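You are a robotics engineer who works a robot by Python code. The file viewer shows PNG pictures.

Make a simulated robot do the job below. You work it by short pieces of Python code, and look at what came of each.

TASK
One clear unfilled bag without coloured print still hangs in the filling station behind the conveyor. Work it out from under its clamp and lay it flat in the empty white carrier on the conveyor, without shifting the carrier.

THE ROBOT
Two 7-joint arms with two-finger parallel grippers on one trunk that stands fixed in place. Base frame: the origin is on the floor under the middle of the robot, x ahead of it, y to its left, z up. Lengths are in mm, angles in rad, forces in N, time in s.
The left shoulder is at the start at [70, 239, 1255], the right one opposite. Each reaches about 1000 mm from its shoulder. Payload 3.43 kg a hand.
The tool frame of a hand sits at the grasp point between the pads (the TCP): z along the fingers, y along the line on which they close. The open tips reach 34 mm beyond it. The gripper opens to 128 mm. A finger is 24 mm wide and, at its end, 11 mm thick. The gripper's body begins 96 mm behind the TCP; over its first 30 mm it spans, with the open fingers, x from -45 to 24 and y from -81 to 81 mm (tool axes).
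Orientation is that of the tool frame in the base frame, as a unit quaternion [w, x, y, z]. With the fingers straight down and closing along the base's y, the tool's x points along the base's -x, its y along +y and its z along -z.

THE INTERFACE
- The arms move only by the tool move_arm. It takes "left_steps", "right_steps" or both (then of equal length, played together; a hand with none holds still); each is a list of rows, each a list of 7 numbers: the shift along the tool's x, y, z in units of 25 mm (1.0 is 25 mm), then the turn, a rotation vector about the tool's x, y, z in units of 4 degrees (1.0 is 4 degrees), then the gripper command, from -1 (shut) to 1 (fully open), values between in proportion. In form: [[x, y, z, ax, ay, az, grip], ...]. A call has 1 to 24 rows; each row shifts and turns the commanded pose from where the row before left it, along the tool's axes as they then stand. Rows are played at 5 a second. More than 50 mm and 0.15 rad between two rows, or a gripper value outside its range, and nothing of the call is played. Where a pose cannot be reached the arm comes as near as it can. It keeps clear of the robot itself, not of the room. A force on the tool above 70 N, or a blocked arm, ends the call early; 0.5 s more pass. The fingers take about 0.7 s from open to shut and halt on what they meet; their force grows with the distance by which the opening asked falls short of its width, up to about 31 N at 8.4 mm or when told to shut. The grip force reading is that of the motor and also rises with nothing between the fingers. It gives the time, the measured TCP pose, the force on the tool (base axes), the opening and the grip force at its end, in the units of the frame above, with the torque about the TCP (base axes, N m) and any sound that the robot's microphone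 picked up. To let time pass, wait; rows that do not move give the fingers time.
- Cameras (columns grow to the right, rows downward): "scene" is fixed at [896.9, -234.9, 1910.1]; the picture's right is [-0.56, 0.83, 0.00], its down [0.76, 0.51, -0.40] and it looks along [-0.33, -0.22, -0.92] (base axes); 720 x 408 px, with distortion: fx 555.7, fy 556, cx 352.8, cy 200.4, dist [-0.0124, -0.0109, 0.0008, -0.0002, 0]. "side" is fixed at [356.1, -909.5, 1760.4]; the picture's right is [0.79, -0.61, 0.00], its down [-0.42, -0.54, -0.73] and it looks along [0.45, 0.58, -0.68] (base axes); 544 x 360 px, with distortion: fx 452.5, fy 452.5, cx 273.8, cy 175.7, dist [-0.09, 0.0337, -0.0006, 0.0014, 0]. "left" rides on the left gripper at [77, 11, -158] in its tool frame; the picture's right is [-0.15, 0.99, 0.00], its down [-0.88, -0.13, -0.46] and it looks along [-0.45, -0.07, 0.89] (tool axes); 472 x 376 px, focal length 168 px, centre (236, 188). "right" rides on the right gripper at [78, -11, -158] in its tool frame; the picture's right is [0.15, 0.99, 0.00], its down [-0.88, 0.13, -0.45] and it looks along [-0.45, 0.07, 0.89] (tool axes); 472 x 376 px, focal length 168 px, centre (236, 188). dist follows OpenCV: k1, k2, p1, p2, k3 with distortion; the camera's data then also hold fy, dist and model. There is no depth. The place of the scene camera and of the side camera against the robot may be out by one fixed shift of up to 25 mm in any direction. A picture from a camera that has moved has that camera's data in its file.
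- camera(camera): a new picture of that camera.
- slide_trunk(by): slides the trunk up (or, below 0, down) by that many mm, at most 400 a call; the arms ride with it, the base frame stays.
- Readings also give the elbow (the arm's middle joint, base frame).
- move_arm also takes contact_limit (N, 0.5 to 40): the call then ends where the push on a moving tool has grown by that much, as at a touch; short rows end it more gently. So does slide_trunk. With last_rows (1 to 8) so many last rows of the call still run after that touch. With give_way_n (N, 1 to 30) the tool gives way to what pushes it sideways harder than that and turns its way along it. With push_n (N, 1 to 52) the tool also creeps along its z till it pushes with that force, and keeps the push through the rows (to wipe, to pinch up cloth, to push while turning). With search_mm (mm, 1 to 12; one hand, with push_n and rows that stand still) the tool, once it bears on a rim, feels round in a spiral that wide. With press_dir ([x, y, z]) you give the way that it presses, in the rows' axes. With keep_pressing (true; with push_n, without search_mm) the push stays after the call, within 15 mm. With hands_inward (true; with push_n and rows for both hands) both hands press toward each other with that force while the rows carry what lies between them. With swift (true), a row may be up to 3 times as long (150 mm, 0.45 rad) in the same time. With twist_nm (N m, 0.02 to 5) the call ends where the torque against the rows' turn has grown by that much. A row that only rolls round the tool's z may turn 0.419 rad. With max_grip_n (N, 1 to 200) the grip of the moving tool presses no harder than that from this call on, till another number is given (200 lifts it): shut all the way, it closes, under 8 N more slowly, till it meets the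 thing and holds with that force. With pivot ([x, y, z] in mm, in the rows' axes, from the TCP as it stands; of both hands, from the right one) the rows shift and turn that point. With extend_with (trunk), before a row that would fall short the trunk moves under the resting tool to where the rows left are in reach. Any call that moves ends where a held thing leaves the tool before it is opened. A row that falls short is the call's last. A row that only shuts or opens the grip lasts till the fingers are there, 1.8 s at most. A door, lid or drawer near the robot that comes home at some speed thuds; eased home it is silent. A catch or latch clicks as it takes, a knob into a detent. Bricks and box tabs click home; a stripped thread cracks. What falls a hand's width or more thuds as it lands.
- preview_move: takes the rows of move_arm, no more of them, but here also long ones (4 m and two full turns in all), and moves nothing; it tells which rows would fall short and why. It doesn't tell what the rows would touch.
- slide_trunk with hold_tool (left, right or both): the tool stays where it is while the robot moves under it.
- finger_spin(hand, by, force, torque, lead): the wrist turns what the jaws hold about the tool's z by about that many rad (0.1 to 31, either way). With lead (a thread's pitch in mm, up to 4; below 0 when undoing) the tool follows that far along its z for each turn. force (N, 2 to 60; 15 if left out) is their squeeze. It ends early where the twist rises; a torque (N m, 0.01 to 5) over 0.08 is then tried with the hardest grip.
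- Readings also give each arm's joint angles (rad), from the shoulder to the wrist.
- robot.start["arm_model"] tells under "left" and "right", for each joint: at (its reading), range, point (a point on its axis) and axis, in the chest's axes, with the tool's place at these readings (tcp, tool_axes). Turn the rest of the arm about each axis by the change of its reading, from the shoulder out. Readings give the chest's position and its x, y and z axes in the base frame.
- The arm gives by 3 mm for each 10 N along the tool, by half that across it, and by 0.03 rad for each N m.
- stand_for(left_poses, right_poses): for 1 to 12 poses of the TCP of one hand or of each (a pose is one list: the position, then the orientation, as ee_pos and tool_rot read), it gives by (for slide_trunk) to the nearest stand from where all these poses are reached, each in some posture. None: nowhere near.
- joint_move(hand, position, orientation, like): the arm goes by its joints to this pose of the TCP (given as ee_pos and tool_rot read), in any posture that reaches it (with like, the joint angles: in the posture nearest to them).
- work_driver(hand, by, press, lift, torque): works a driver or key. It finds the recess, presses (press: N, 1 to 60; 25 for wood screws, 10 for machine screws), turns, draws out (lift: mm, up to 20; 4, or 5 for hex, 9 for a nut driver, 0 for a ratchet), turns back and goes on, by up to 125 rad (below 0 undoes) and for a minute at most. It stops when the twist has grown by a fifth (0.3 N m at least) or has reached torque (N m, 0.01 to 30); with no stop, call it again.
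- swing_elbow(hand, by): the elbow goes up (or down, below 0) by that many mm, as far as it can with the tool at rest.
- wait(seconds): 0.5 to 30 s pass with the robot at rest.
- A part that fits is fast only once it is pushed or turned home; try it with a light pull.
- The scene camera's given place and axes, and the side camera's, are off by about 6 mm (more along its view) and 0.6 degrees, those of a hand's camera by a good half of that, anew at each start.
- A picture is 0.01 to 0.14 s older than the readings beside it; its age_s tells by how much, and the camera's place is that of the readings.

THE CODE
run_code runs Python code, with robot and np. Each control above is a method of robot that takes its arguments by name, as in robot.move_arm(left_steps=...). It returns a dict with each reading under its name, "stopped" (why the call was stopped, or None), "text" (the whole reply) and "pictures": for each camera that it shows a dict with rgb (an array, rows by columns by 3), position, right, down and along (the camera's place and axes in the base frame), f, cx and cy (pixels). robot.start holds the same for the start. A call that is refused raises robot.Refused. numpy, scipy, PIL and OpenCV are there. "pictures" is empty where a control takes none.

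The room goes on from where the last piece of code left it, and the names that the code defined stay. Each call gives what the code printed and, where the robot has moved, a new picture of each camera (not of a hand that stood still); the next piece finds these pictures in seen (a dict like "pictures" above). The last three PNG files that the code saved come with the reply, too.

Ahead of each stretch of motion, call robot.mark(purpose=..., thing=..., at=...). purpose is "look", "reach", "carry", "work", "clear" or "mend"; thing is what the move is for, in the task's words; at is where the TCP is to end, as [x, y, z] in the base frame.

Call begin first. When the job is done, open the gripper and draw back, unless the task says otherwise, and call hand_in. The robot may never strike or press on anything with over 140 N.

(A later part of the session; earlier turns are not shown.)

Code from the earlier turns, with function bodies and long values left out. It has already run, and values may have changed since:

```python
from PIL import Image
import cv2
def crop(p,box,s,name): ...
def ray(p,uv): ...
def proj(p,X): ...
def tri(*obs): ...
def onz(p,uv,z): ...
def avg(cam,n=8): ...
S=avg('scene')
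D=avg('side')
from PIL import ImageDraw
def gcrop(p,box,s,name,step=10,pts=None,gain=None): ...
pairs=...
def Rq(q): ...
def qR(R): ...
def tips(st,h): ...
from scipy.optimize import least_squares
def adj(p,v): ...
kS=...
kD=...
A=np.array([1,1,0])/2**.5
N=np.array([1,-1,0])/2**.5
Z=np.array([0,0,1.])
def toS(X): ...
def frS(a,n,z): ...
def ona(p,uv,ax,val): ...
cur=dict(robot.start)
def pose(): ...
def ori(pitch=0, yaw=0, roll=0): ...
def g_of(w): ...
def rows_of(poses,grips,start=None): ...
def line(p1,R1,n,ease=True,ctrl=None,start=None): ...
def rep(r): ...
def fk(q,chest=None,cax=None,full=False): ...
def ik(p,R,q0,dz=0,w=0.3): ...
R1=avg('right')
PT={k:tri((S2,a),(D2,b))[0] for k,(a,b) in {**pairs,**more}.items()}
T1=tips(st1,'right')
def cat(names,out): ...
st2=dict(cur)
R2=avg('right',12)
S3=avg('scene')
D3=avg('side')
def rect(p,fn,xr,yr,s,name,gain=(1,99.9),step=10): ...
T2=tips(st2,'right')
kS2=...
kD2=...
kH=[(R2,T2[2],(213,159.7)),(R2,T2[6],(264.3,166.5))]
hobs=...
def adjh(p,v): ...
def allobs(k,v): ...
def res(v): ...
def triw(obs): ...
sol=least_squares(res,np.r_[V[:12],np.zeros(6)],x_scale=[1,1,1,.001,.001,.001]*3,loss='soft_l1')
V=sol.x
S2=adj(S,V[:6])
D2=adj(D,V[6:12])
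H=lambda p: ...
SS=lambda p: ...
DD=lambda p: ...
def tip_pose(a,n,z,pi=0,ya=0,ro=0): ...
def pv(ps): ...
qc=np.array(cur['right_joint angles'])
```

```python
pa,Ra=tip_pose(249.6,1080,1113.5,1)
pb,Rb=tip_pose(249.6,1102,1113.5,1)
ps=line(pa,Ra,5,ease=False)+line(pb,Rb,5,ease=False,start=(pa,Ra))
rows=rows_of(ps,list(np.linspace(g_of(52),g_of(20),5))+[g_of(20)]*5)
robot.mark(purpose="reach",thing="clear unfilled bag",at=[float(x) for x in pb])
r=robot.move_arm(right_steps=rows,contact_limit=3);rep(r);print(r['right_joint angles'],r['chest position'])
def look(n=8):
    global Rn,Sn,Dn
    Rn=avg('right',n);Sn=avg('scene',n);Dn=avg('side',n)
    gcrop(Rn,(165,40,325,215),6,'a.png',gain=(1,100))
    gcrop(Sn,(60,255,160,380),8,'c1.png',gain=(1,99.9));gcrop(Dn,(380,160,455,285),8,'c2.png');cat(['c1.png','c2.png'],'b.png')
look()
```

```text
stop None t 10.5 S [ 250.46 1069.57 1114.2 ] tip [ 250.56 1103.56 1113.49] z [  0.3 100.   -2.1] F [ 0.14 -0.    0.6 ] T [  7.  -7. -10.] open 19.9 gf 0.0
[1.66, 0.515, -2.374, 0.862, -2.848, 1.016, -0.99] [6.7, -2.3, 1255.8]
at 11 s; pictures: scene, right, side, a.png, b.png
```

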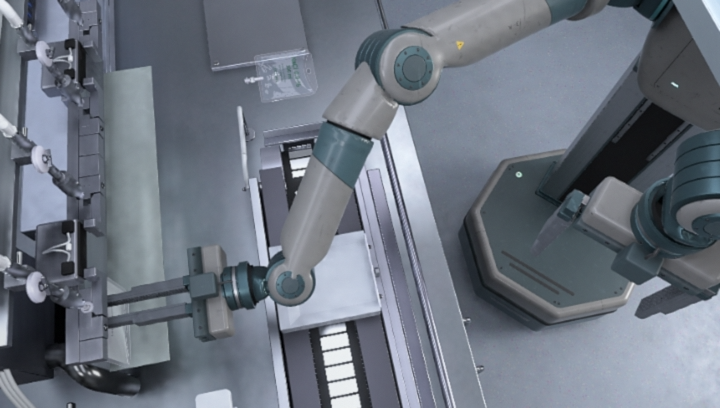

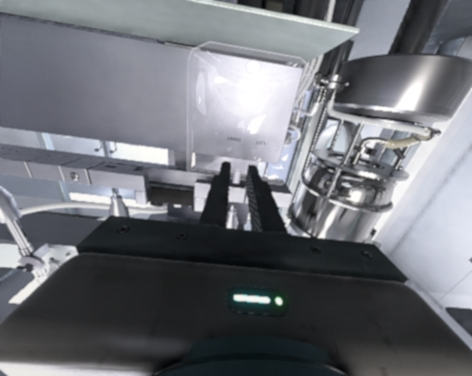

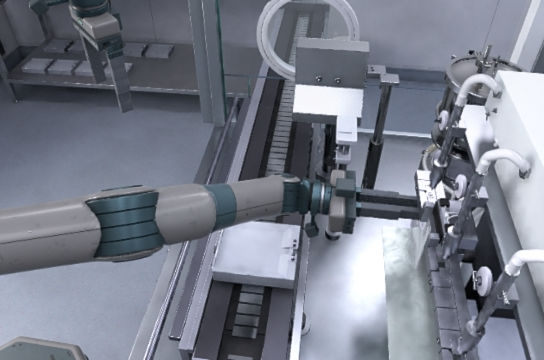

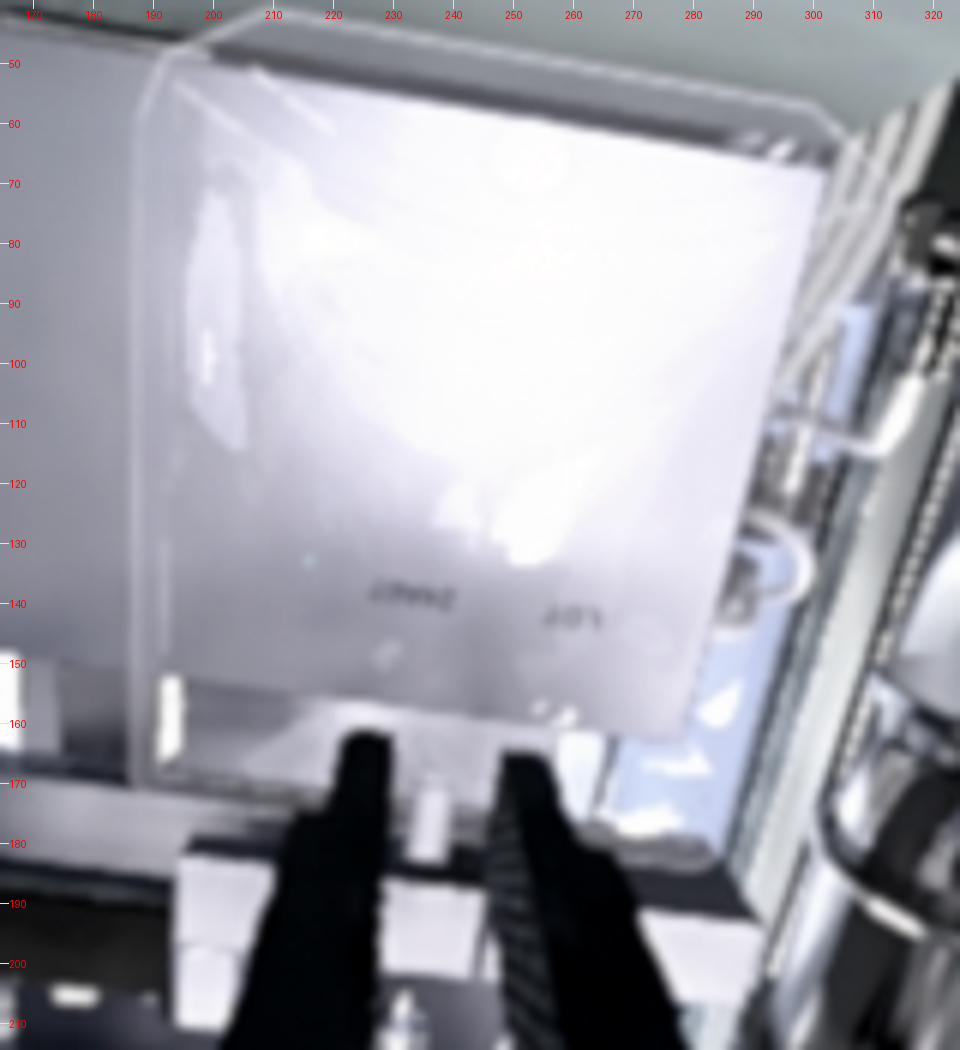

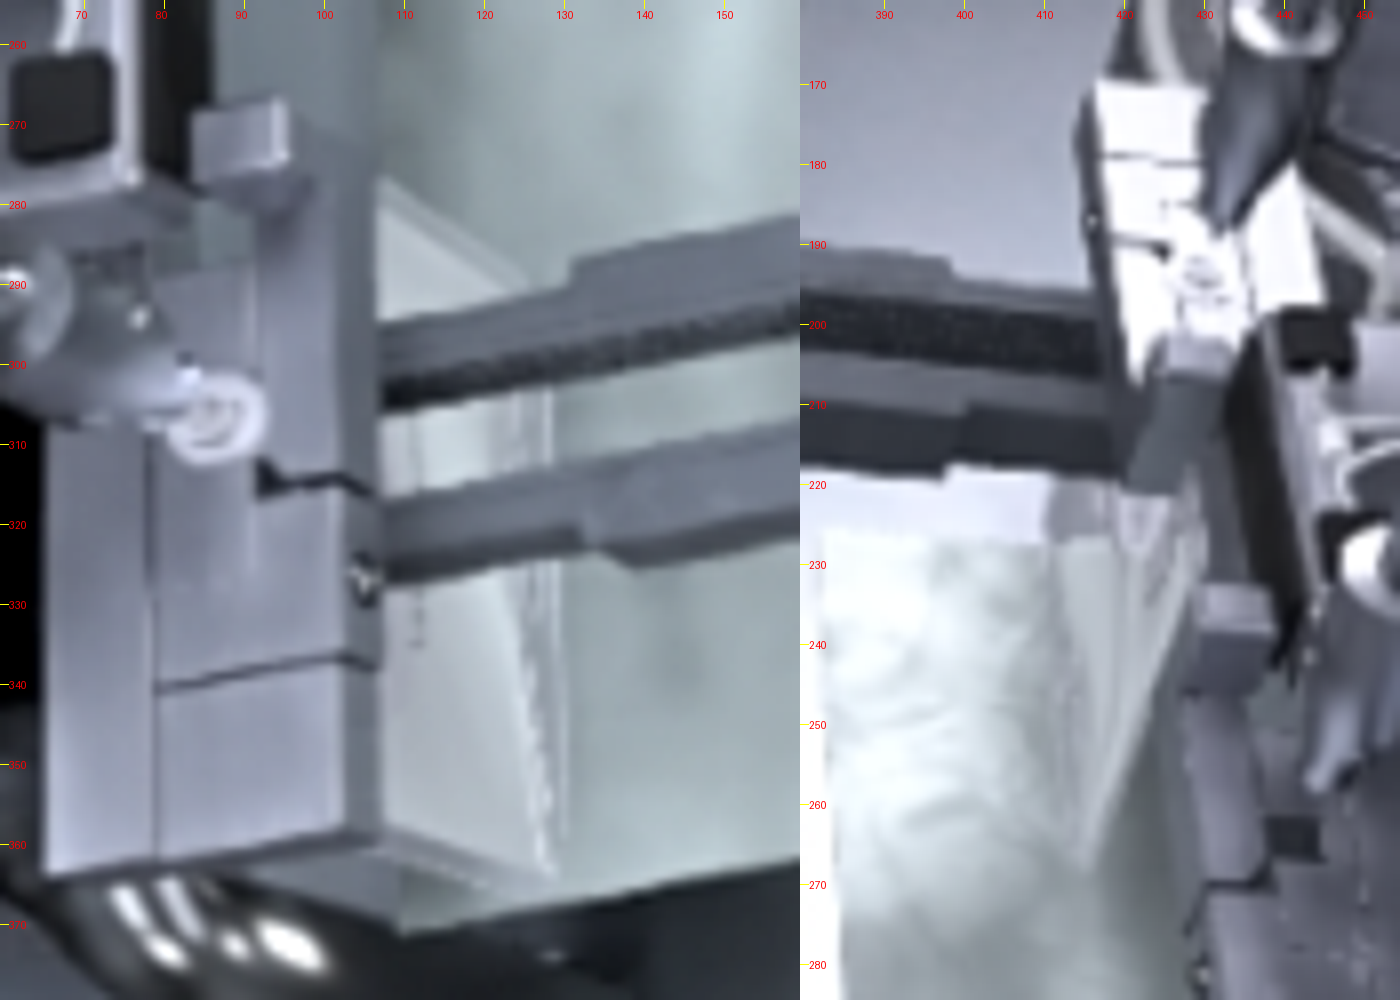

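```python
R3,S4,D4=Rn,Sn,Dn
p,R=pose()
robot.mark(purpose="reach",thing="clear unfilled bag",at=[float(x) for x in p+10*R[:,2]])
r=robot.move_arm(right_steps=[[0,-0.08/25,1/25,0,0,0,g_of(20)]]*10,contact_limit=2);rep(r);print(r['text'][:200])
look()
```

```text
stop None t 13.0 S [ 249.47 1078.48 1114.7 ] tip [ 249.57 1112.47 1114.08] z [  0.3 100.   -1.8] F [0.14 0.14 0.6 ] T [  7.   7. -20.] open 19.9 gf 0.1
clock: 13.0
left_ee_pos: [587.2, -77.8, 1283.8]
left_tool_rot: [-0.001, -0.001, 1.0, 0.0]
left_ft_force: [-0.1, 0.0, 0.3]
left_wrist_torque: [-0.03, -0.01, -0.03]
left_opening: 128.1
left_gripper_forc
at 17 s; pictures: scene, right, side, a.png, b.png
```

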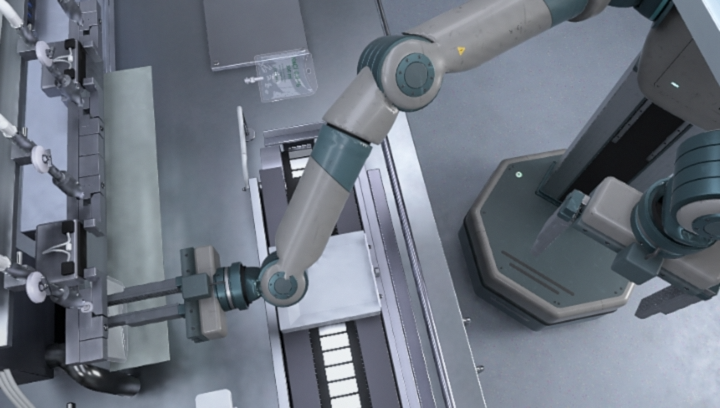

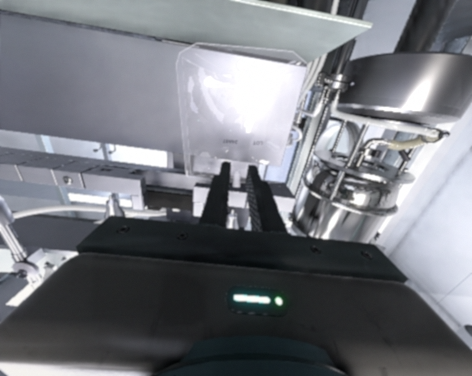

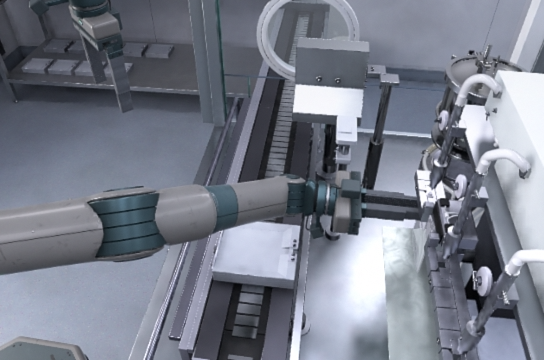

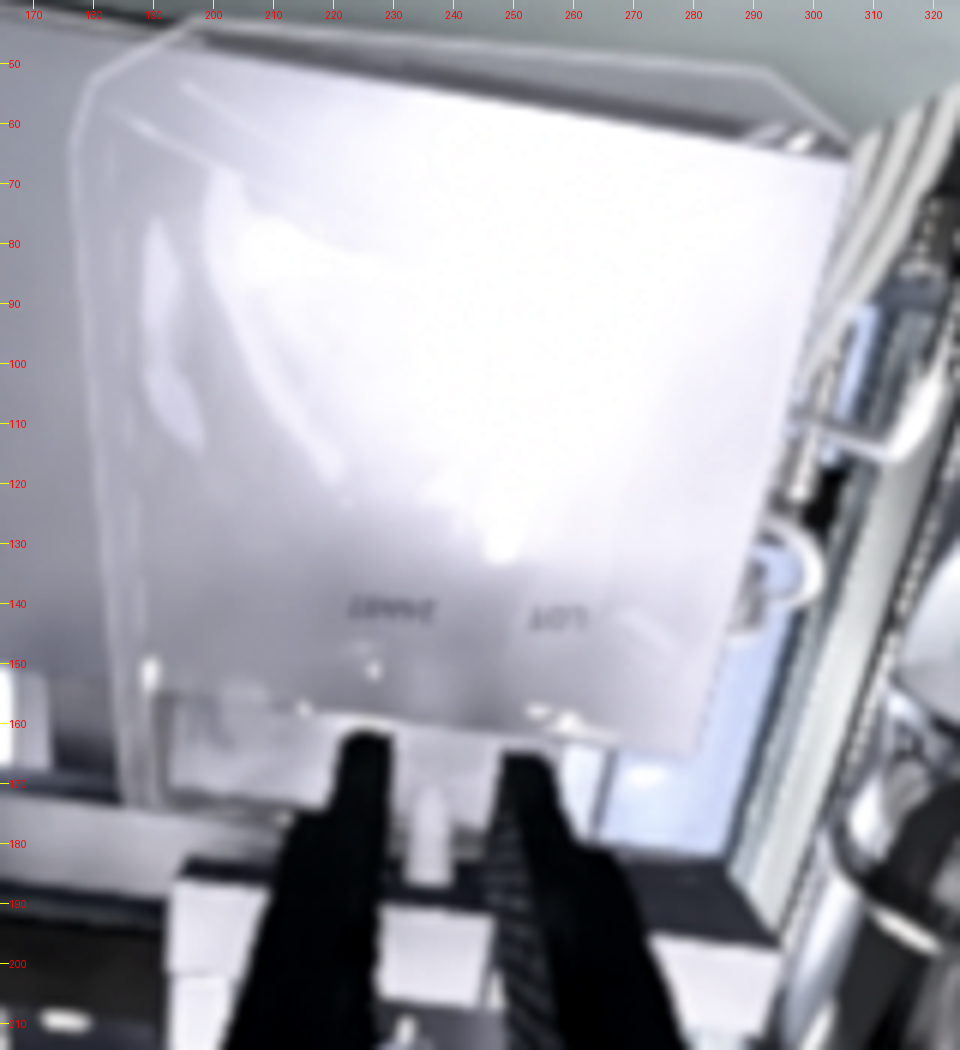

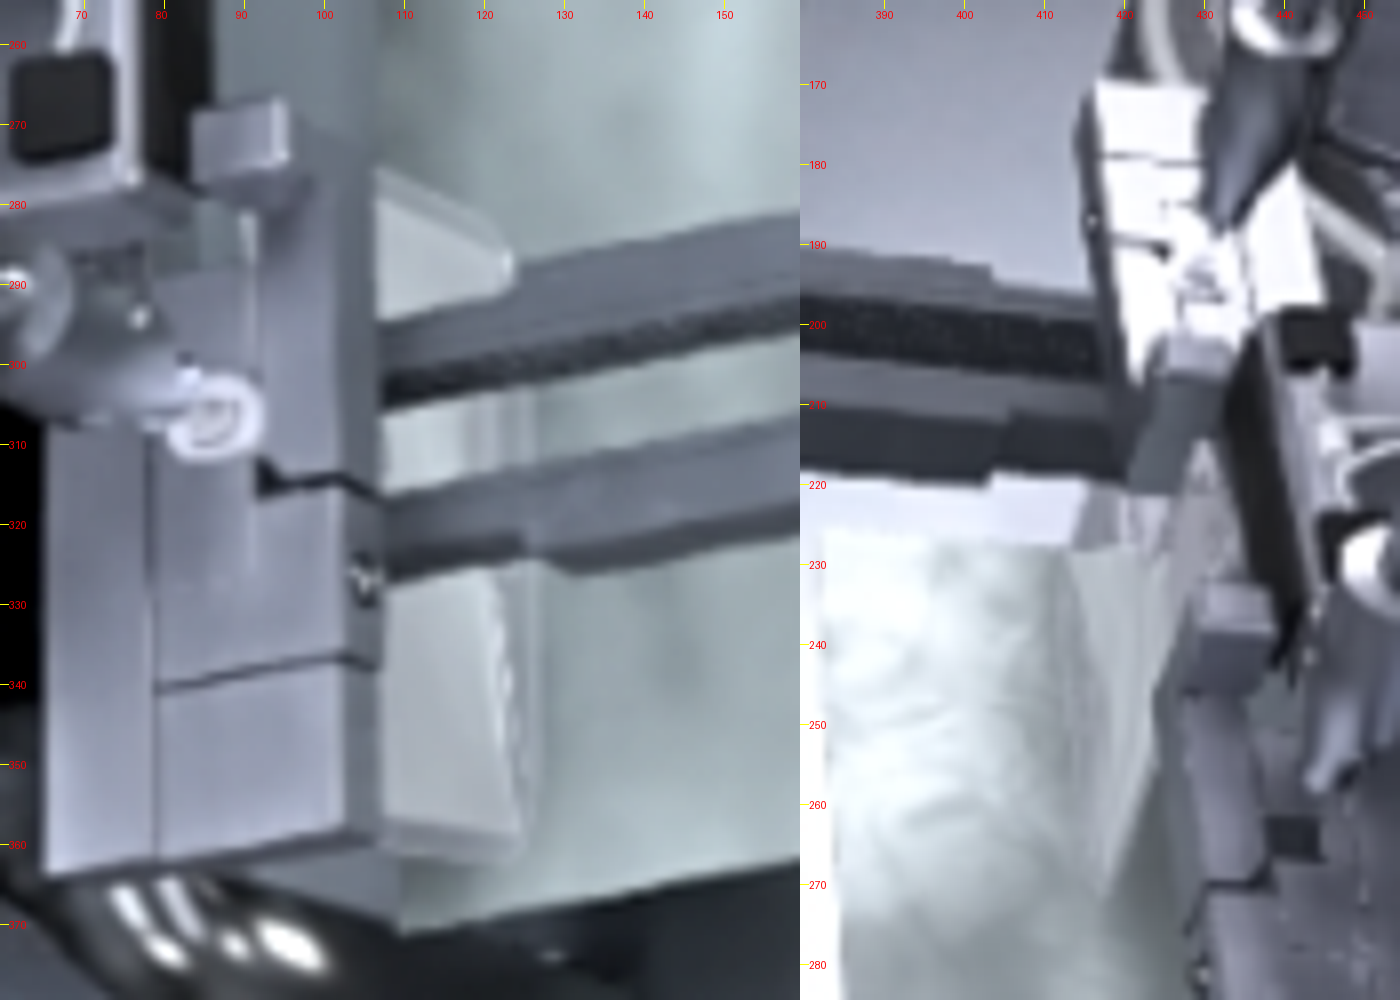

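```python
Rn=avg('right');Sn=avg('scene');Dn=avg('side')
gcrop(S4,(75,270,135,370),11,'c1.png',gain=(1,99.9));gcrop(Sn,(75,270,135,370),11,'c2.png',gain=(1,99.9));cat(['c1.png','c2.png'],'a.png')
gcrop(D4,(400,180,450,280),11,'c1.png');gcrop(Dn,(400,180,450,280),11,'c2.png');cat(['c1.png','c2.png'],'b.png')
rect(H(R3),lambda a,z:a*A+1110*N+z*Z,(170,330),(1170,970),5,'c1.png',gain=(10,100));rect(H(Rn),lambda a,z:a*A+1110*N+z*Z,(170,330),(1170,970),5,'c2.png',gain=(10,100));cat(['c1.png','c2.png'],'c.png')
```

```text
at 25 s; pictures: a.png, b.png, c.png
```

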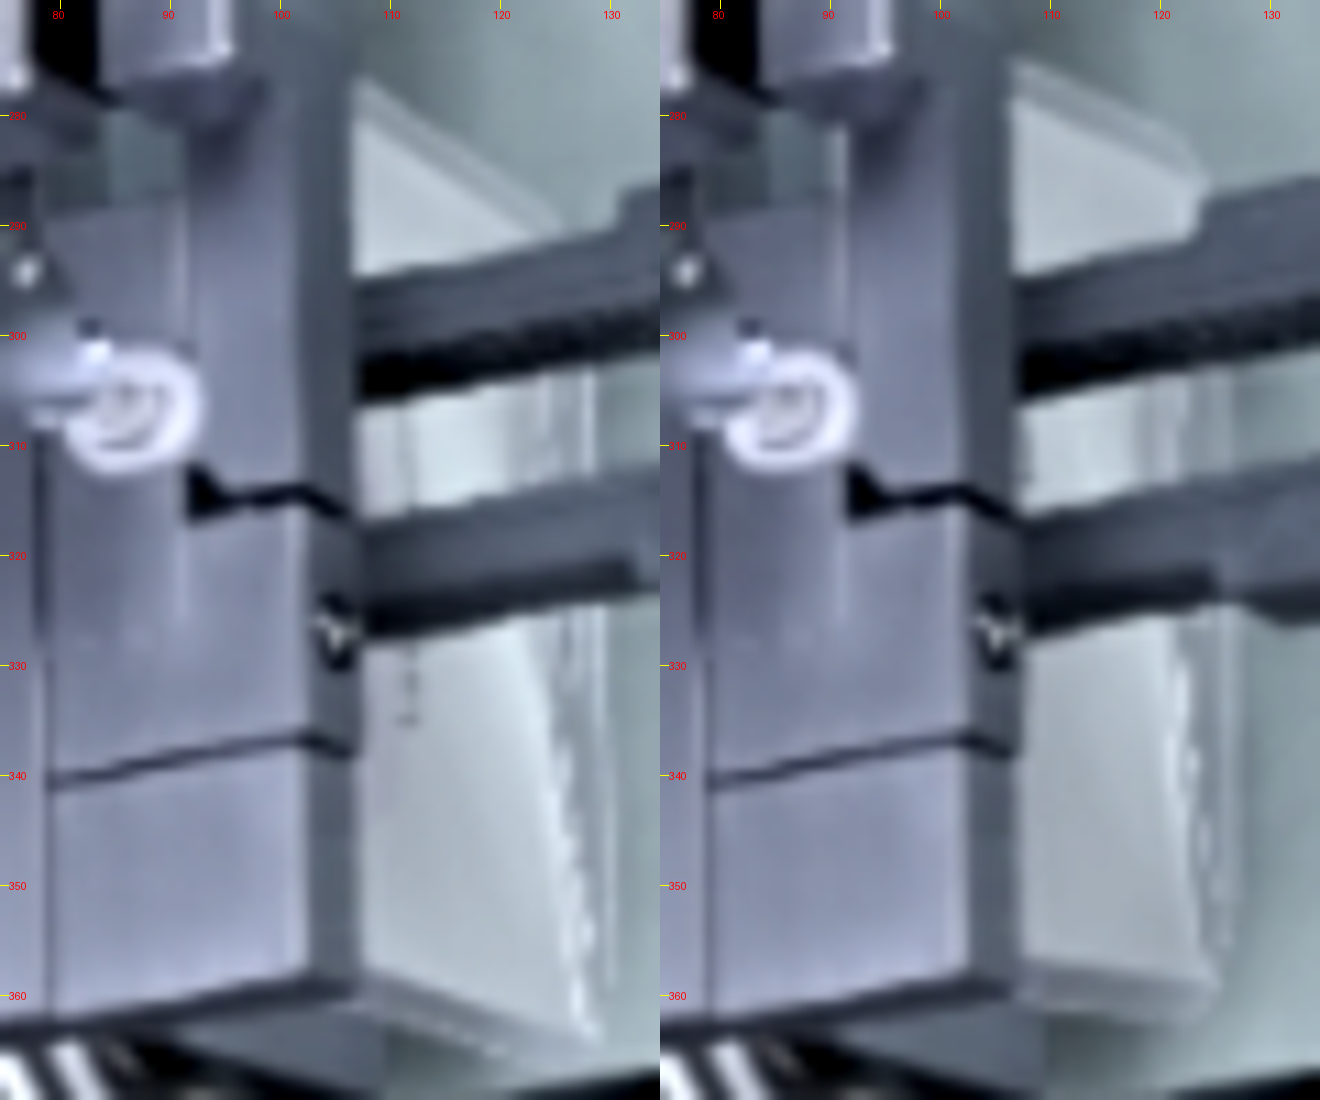

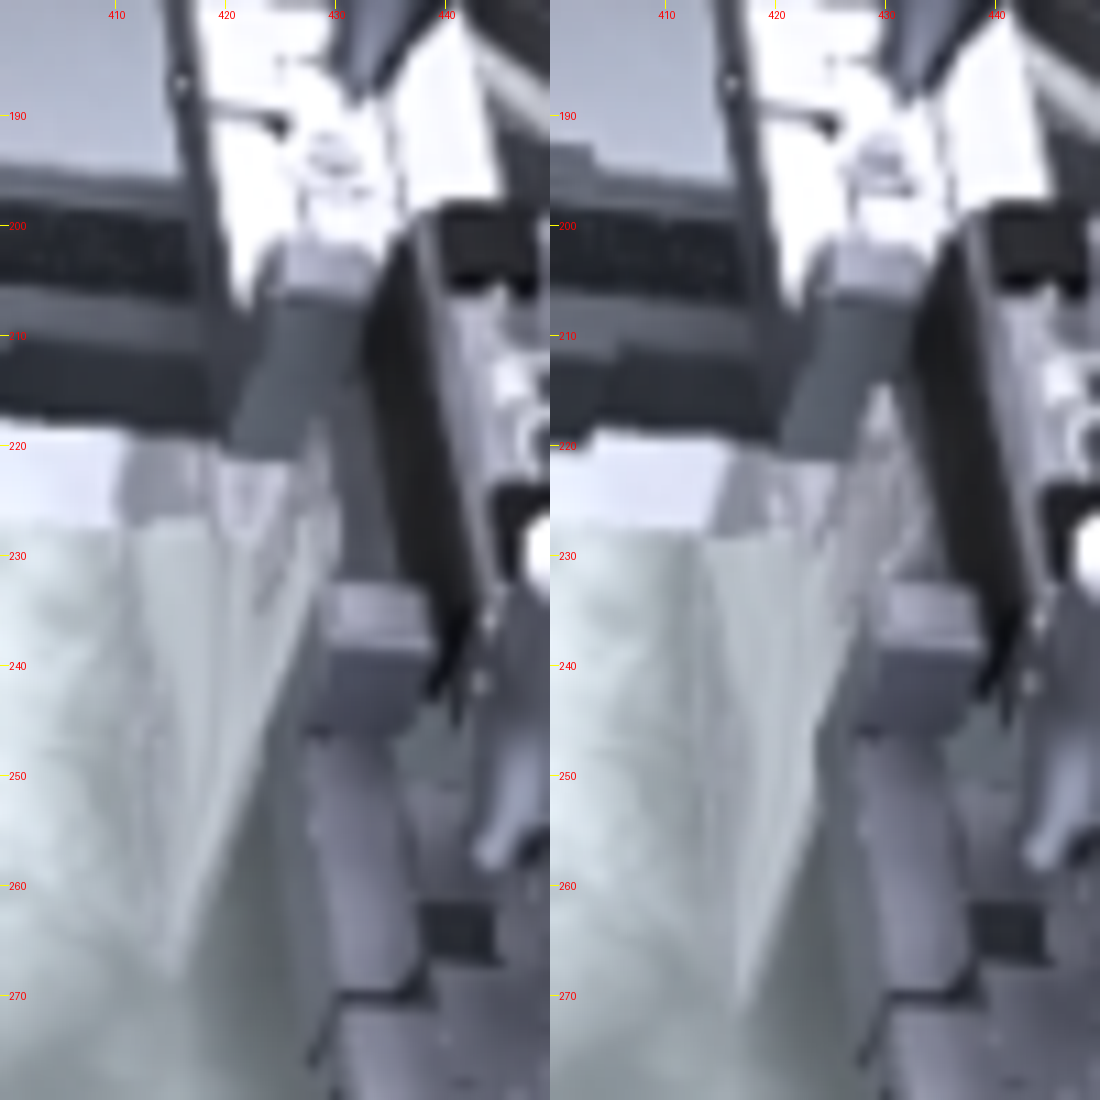

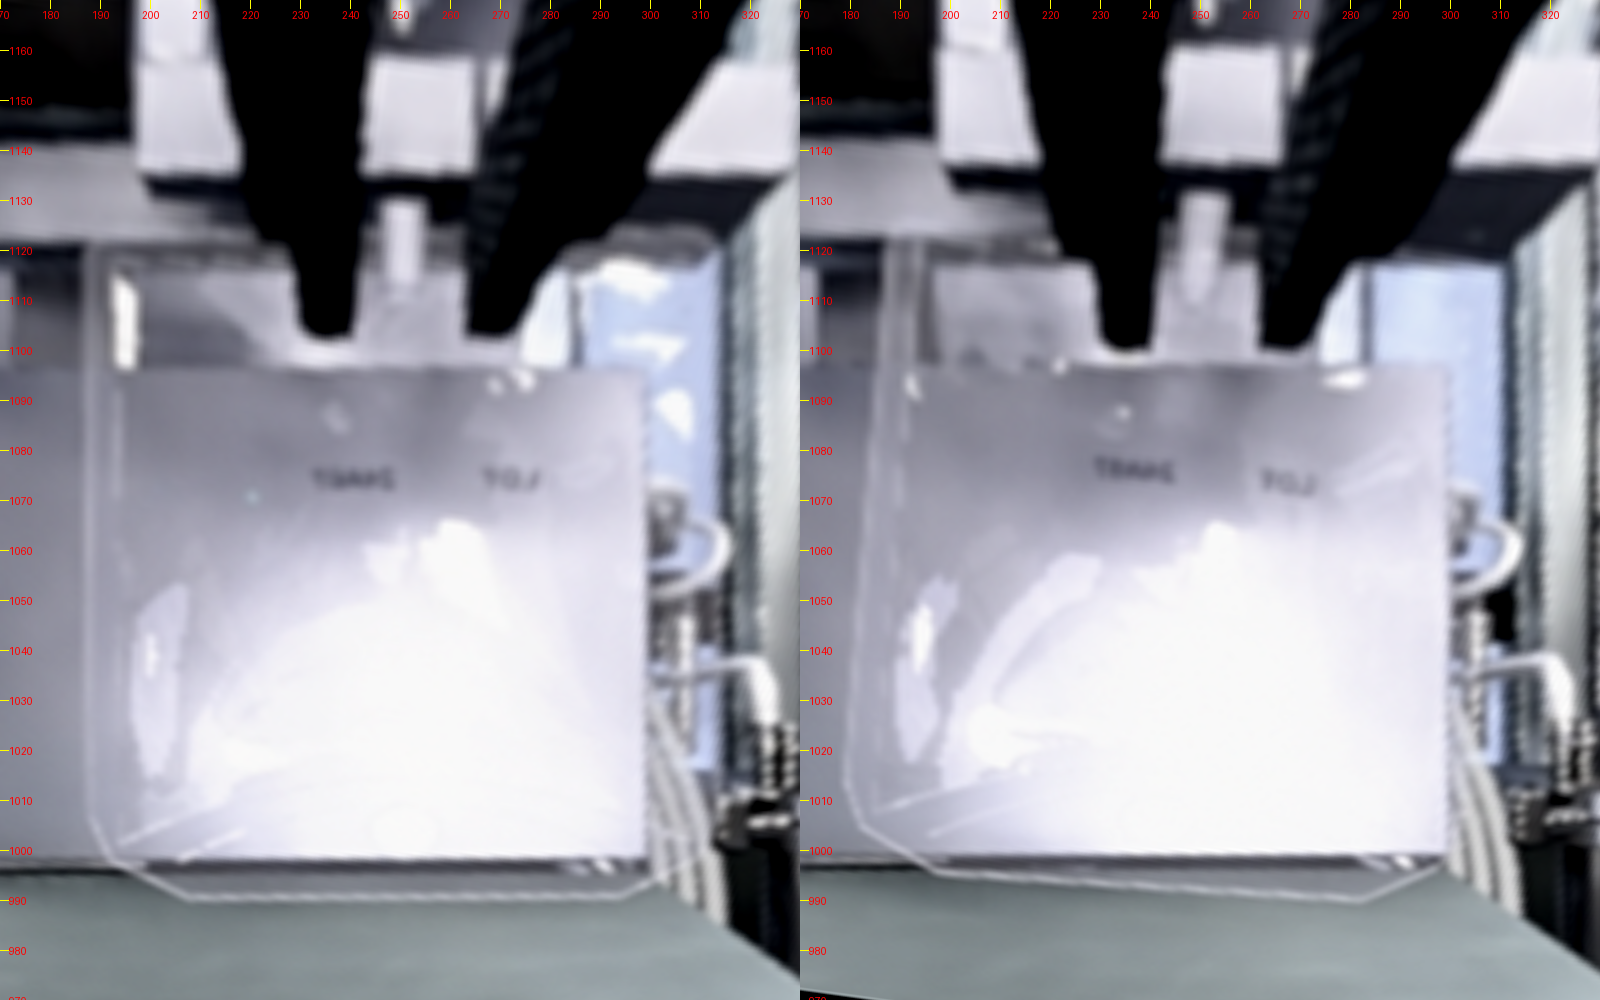

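```python
p,R=pose()
robot.mark(purpose="reach",thing="clear unfilled bag",at=[float(x) for x in p+3*R[:,2]])
r=robot.move_arm(right_steps=[[-0.2/25,0,1/25,0,0,0,g_of(20)]]*3,contact_limit=1.5);rep(r)
r=robot.move_arm(right_steps=[[0,0,0,0,0,0,-1]]*3,max_grip_n=15);rep(r)
look(4)
```

```text
stop None t 25.8 S [ 250.17 1081.73 1114.8 ] tip [ 250.19 1115.72 1114.09] z [  0.1 100.   -2.1] F [0.71 0.   0.8 ] T [-14.  -0.   0.] open 19.9 gf 0.0
stop None t 27.4 S [ 249.04 1081.45 1115.  ] tip [ 249.15 1115.44 1114.42] z [  0.3 100.   -1.7] F [-0.42  0.57  0.1 ] T [ 7. 35. 50.] open 1.8 gf 16.5
at 27 s; pictures: scene, right, side, a.png, b.png
```

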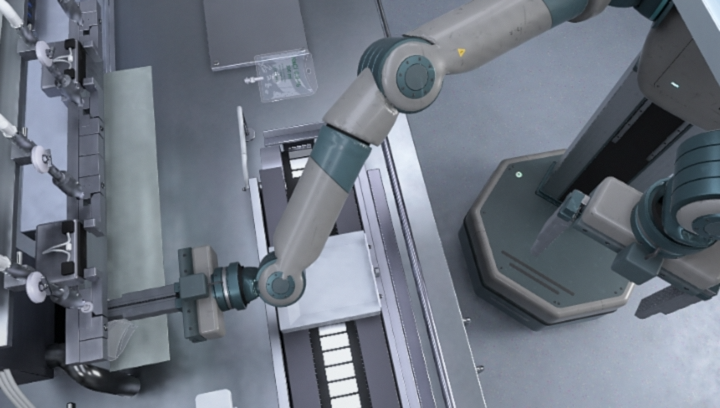

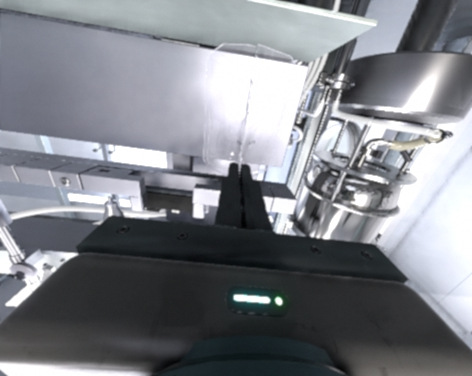

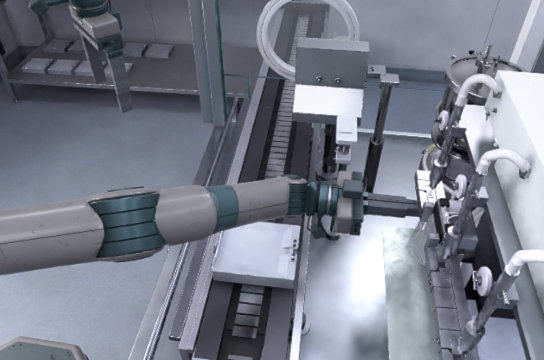

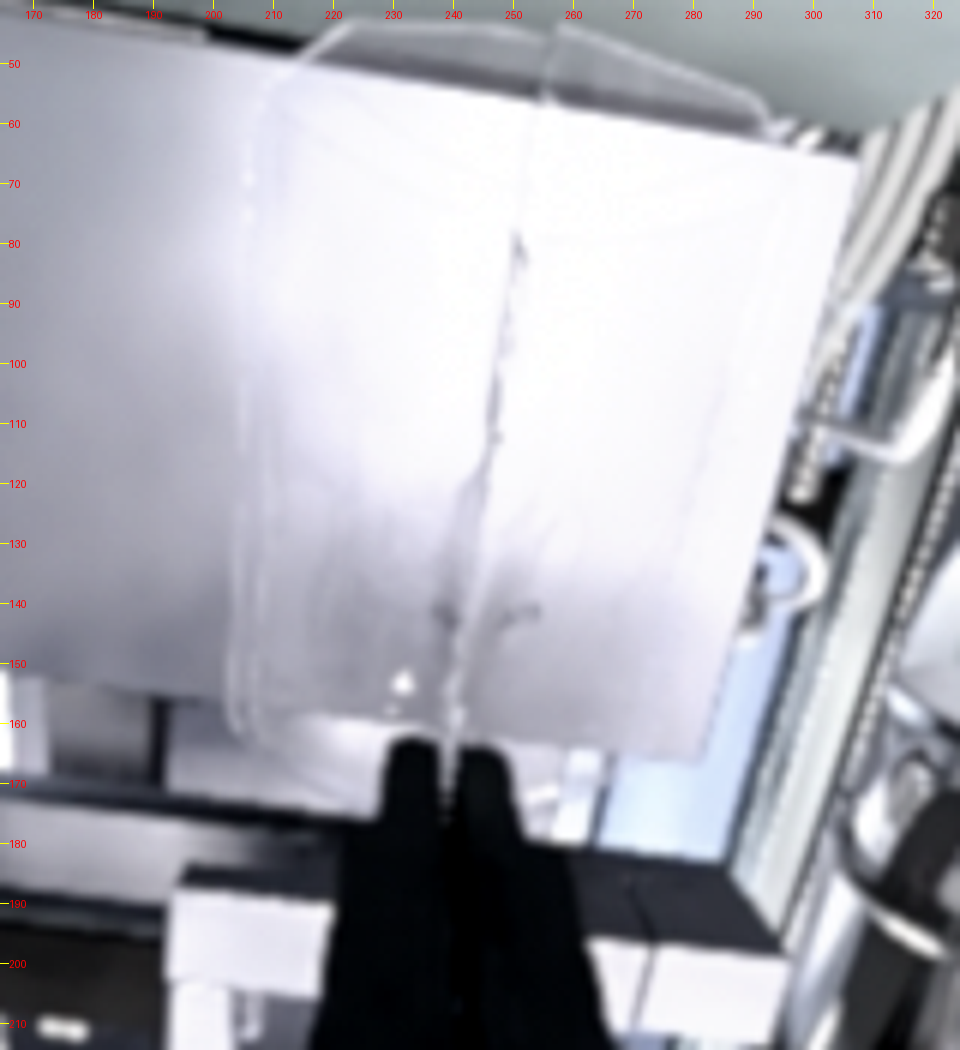

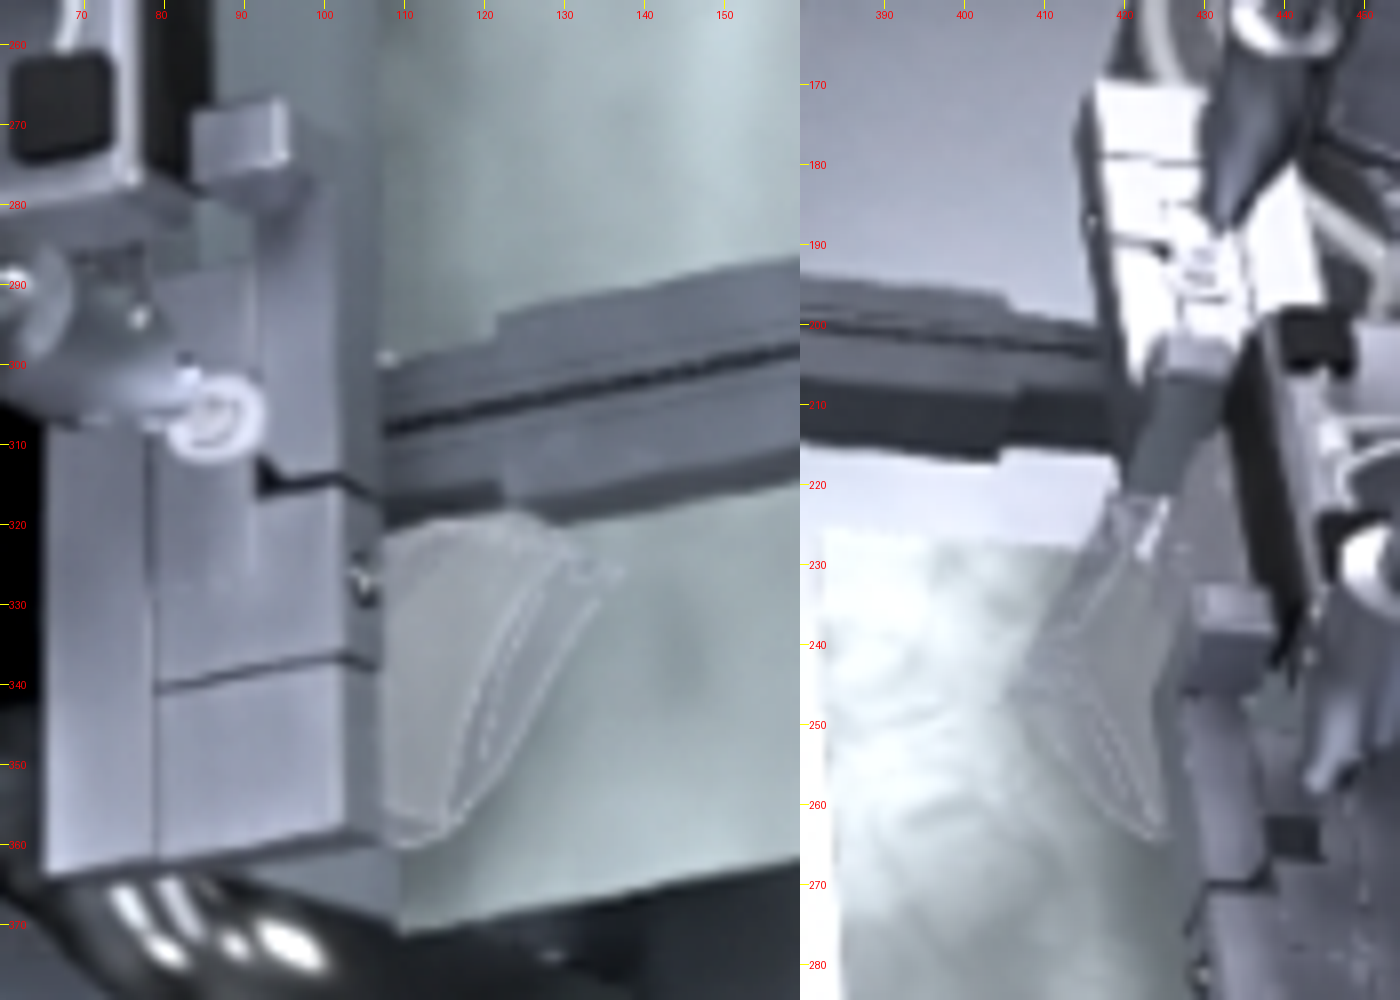

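```python
R5,S5,D5=Rn,Sn,Dn
p,R=pose()
robot.mark(purpose="work",thing="clear unfilled bag",at=[float(x) for x in p-14*R[:,2]])
r=robot.move_arm(right_steps=[[0,0,-2/25,0,0,0,-1]]*7,contact_limit=4,max_grip_n=25);rep(r);print(r['text'][-200:])
look(4)
```

```text
stop None t 29.4 S [ 250.95 1068.65 1115.5 ] tip [ 251.06 1102.64 1114.79] z [  0.3 100.   -2.1] F [-0.07  1.77 -0.2 ] T [  7. -21. -20.] open 1.3 gf 31.1
n about the tool's z of: [4.014, -2.094]
trunk travel left (down, up): [-735.0, 205.0]
chest position: [7.0, -2.6, 1255.8]
chest axes: [[1.0, 0.0, -0.0054], [0.0, 1.0, 0.0018], [0.0054, -0.0018, 1.0]]
at 31 s; pictures: scene, right, side, a.png, b.png
```

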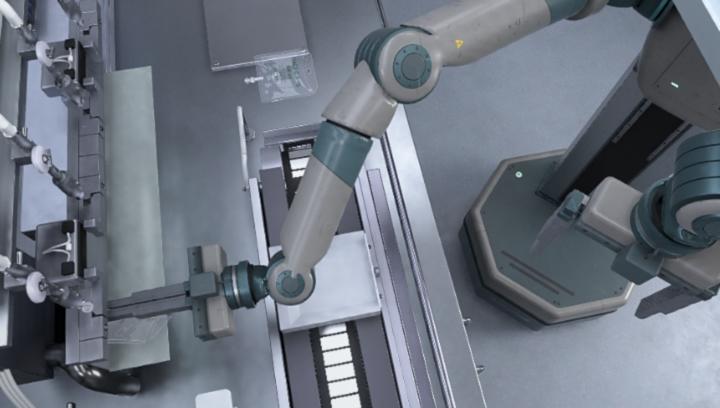

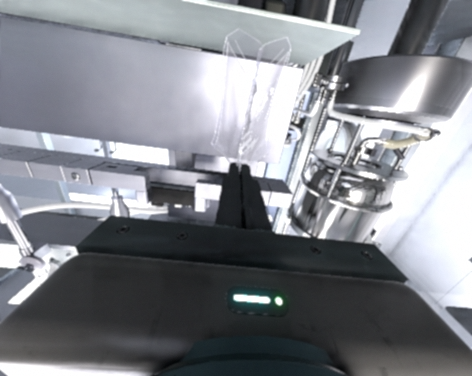

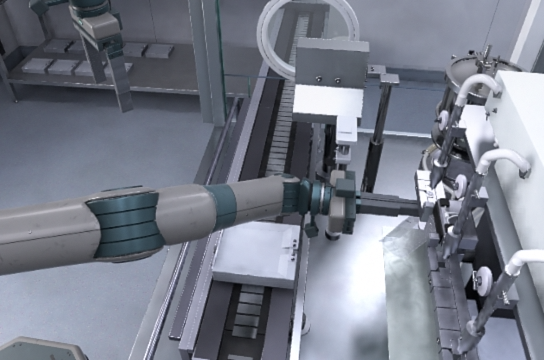

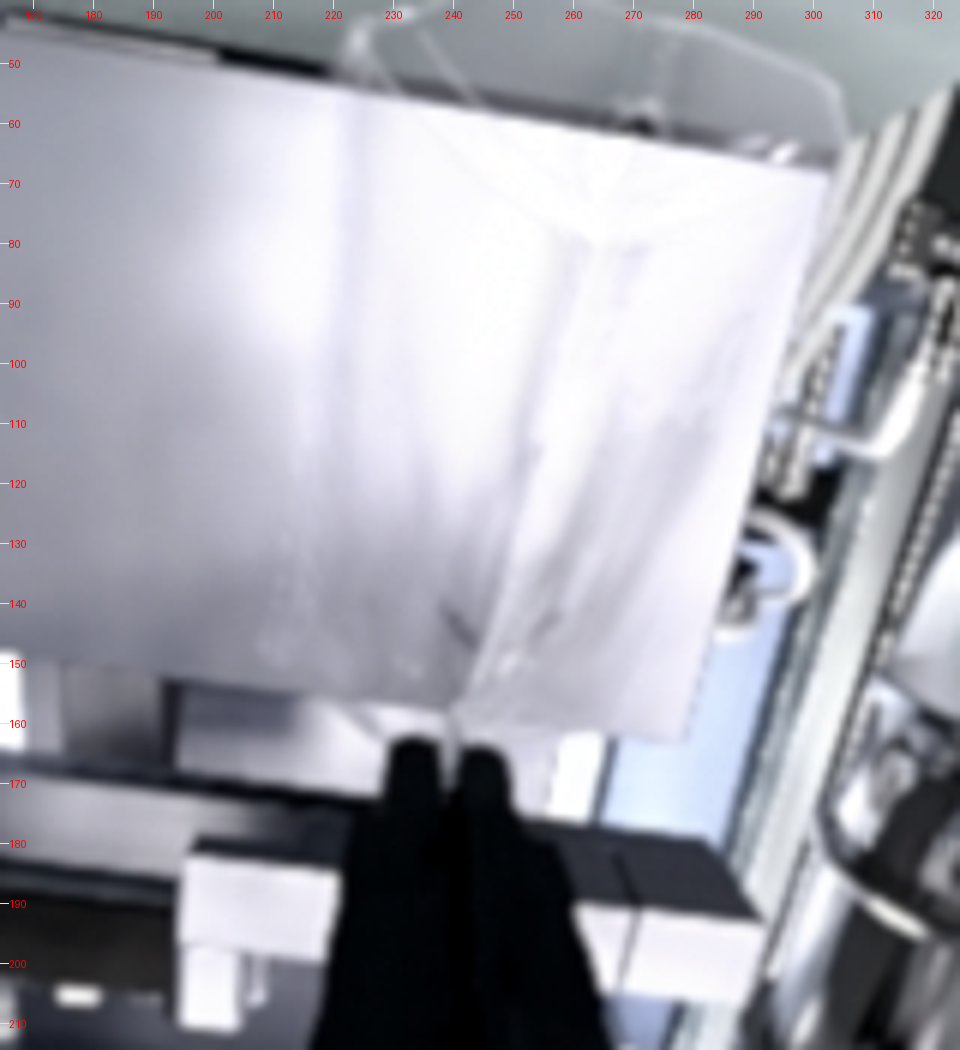

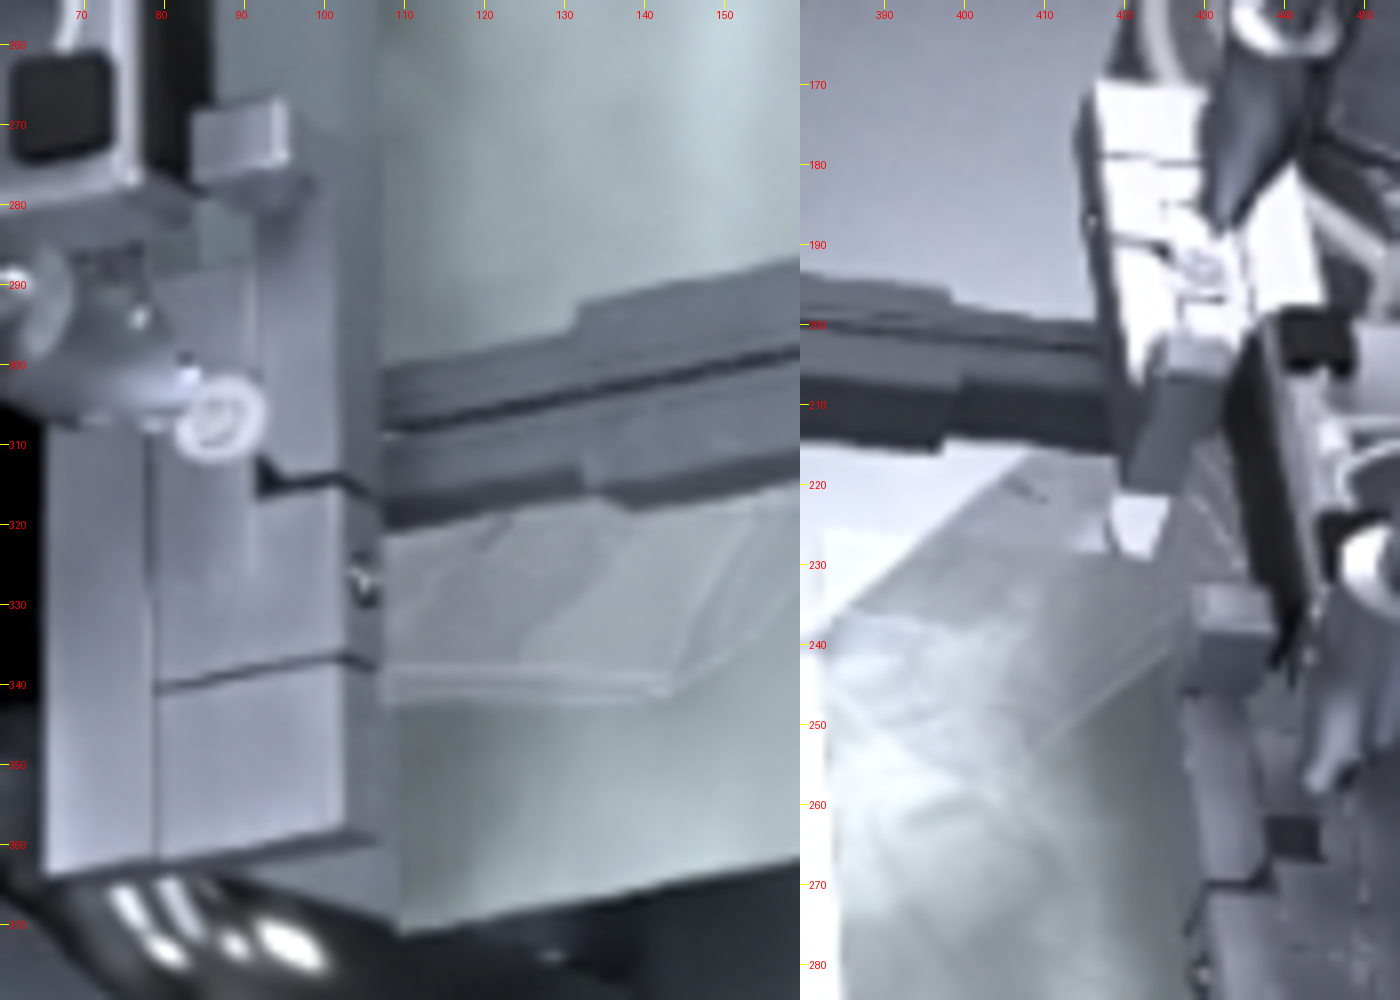

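```python
print(r['text'])
p,R=pose()
robot.mark(purpose="work",thing="clear unfilled bag",at=[float(x) for x in p-6*R[:,2]])
r=robot.move_arm(right_steps=[[0.2/25,0,-1/25,0,0,0,-1]]*6+[[0,0,0,0,0,0,-1]]*3,contact_limit=3);rep(r)
look(4)
```

```text
clock: 29.4
left_ee_pos: [587.5, -77.9, 1283.7]
left_tool_rot: [-0.001, -0.001, 1.0, 0.0]
left_ft_force: [0.0, 0.1, 1.2]
left_wrist_torque: [-0.02, -0.02, -0.01]
left_opening: 128.1
left_gripper_force: 0.0
left_joint angles: [2.002, 0.051, -1.482, 1.276, -1.185, 1.791, -1.854]
left_elbow: [458.5, 230.8, 1434.6]
right_ee_pos: [933.1, -578.2, 1115.5]
right_tool_rot: [0.647, 0.273, 0.66, -0.266]
right_ft_force: [1.2, -1.3, -0.2]
right_wrist_torque: [-0.01, 0.02, -0.02]
right_opening: 1.3
right_gripper_force: 31.1
right_joint angles: [1.663, 0.52, -2.374, 0.873, -2.852, 1.019, -0.99]
right_elbow: [455.6, -434.6, 1270.4]
right joints allow a turn about the tool's z of: [4.014, -2.094]
trunk travel left (down, up): [-735.0, 205.0]
chest position: [7.0, -2.6, 1255.8]
chest axes: [[1.0, 0.0, -0.0054], [0.0, 1.0, 0.0018], [0.0054, -0.0018, 1.0]]
stop None t 33.4 S [ 249.96 1062.85 1115.1 ] tip [ 250.02 1096.84 1114.38] z [  0.2 100.   -2.1] F [-0.71  2.55  0.2 ] T [ 28. -42.  50.] open 1.3 gf 30.7
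at 35 s; pictures: scene, right, side, a.png, b.png
```

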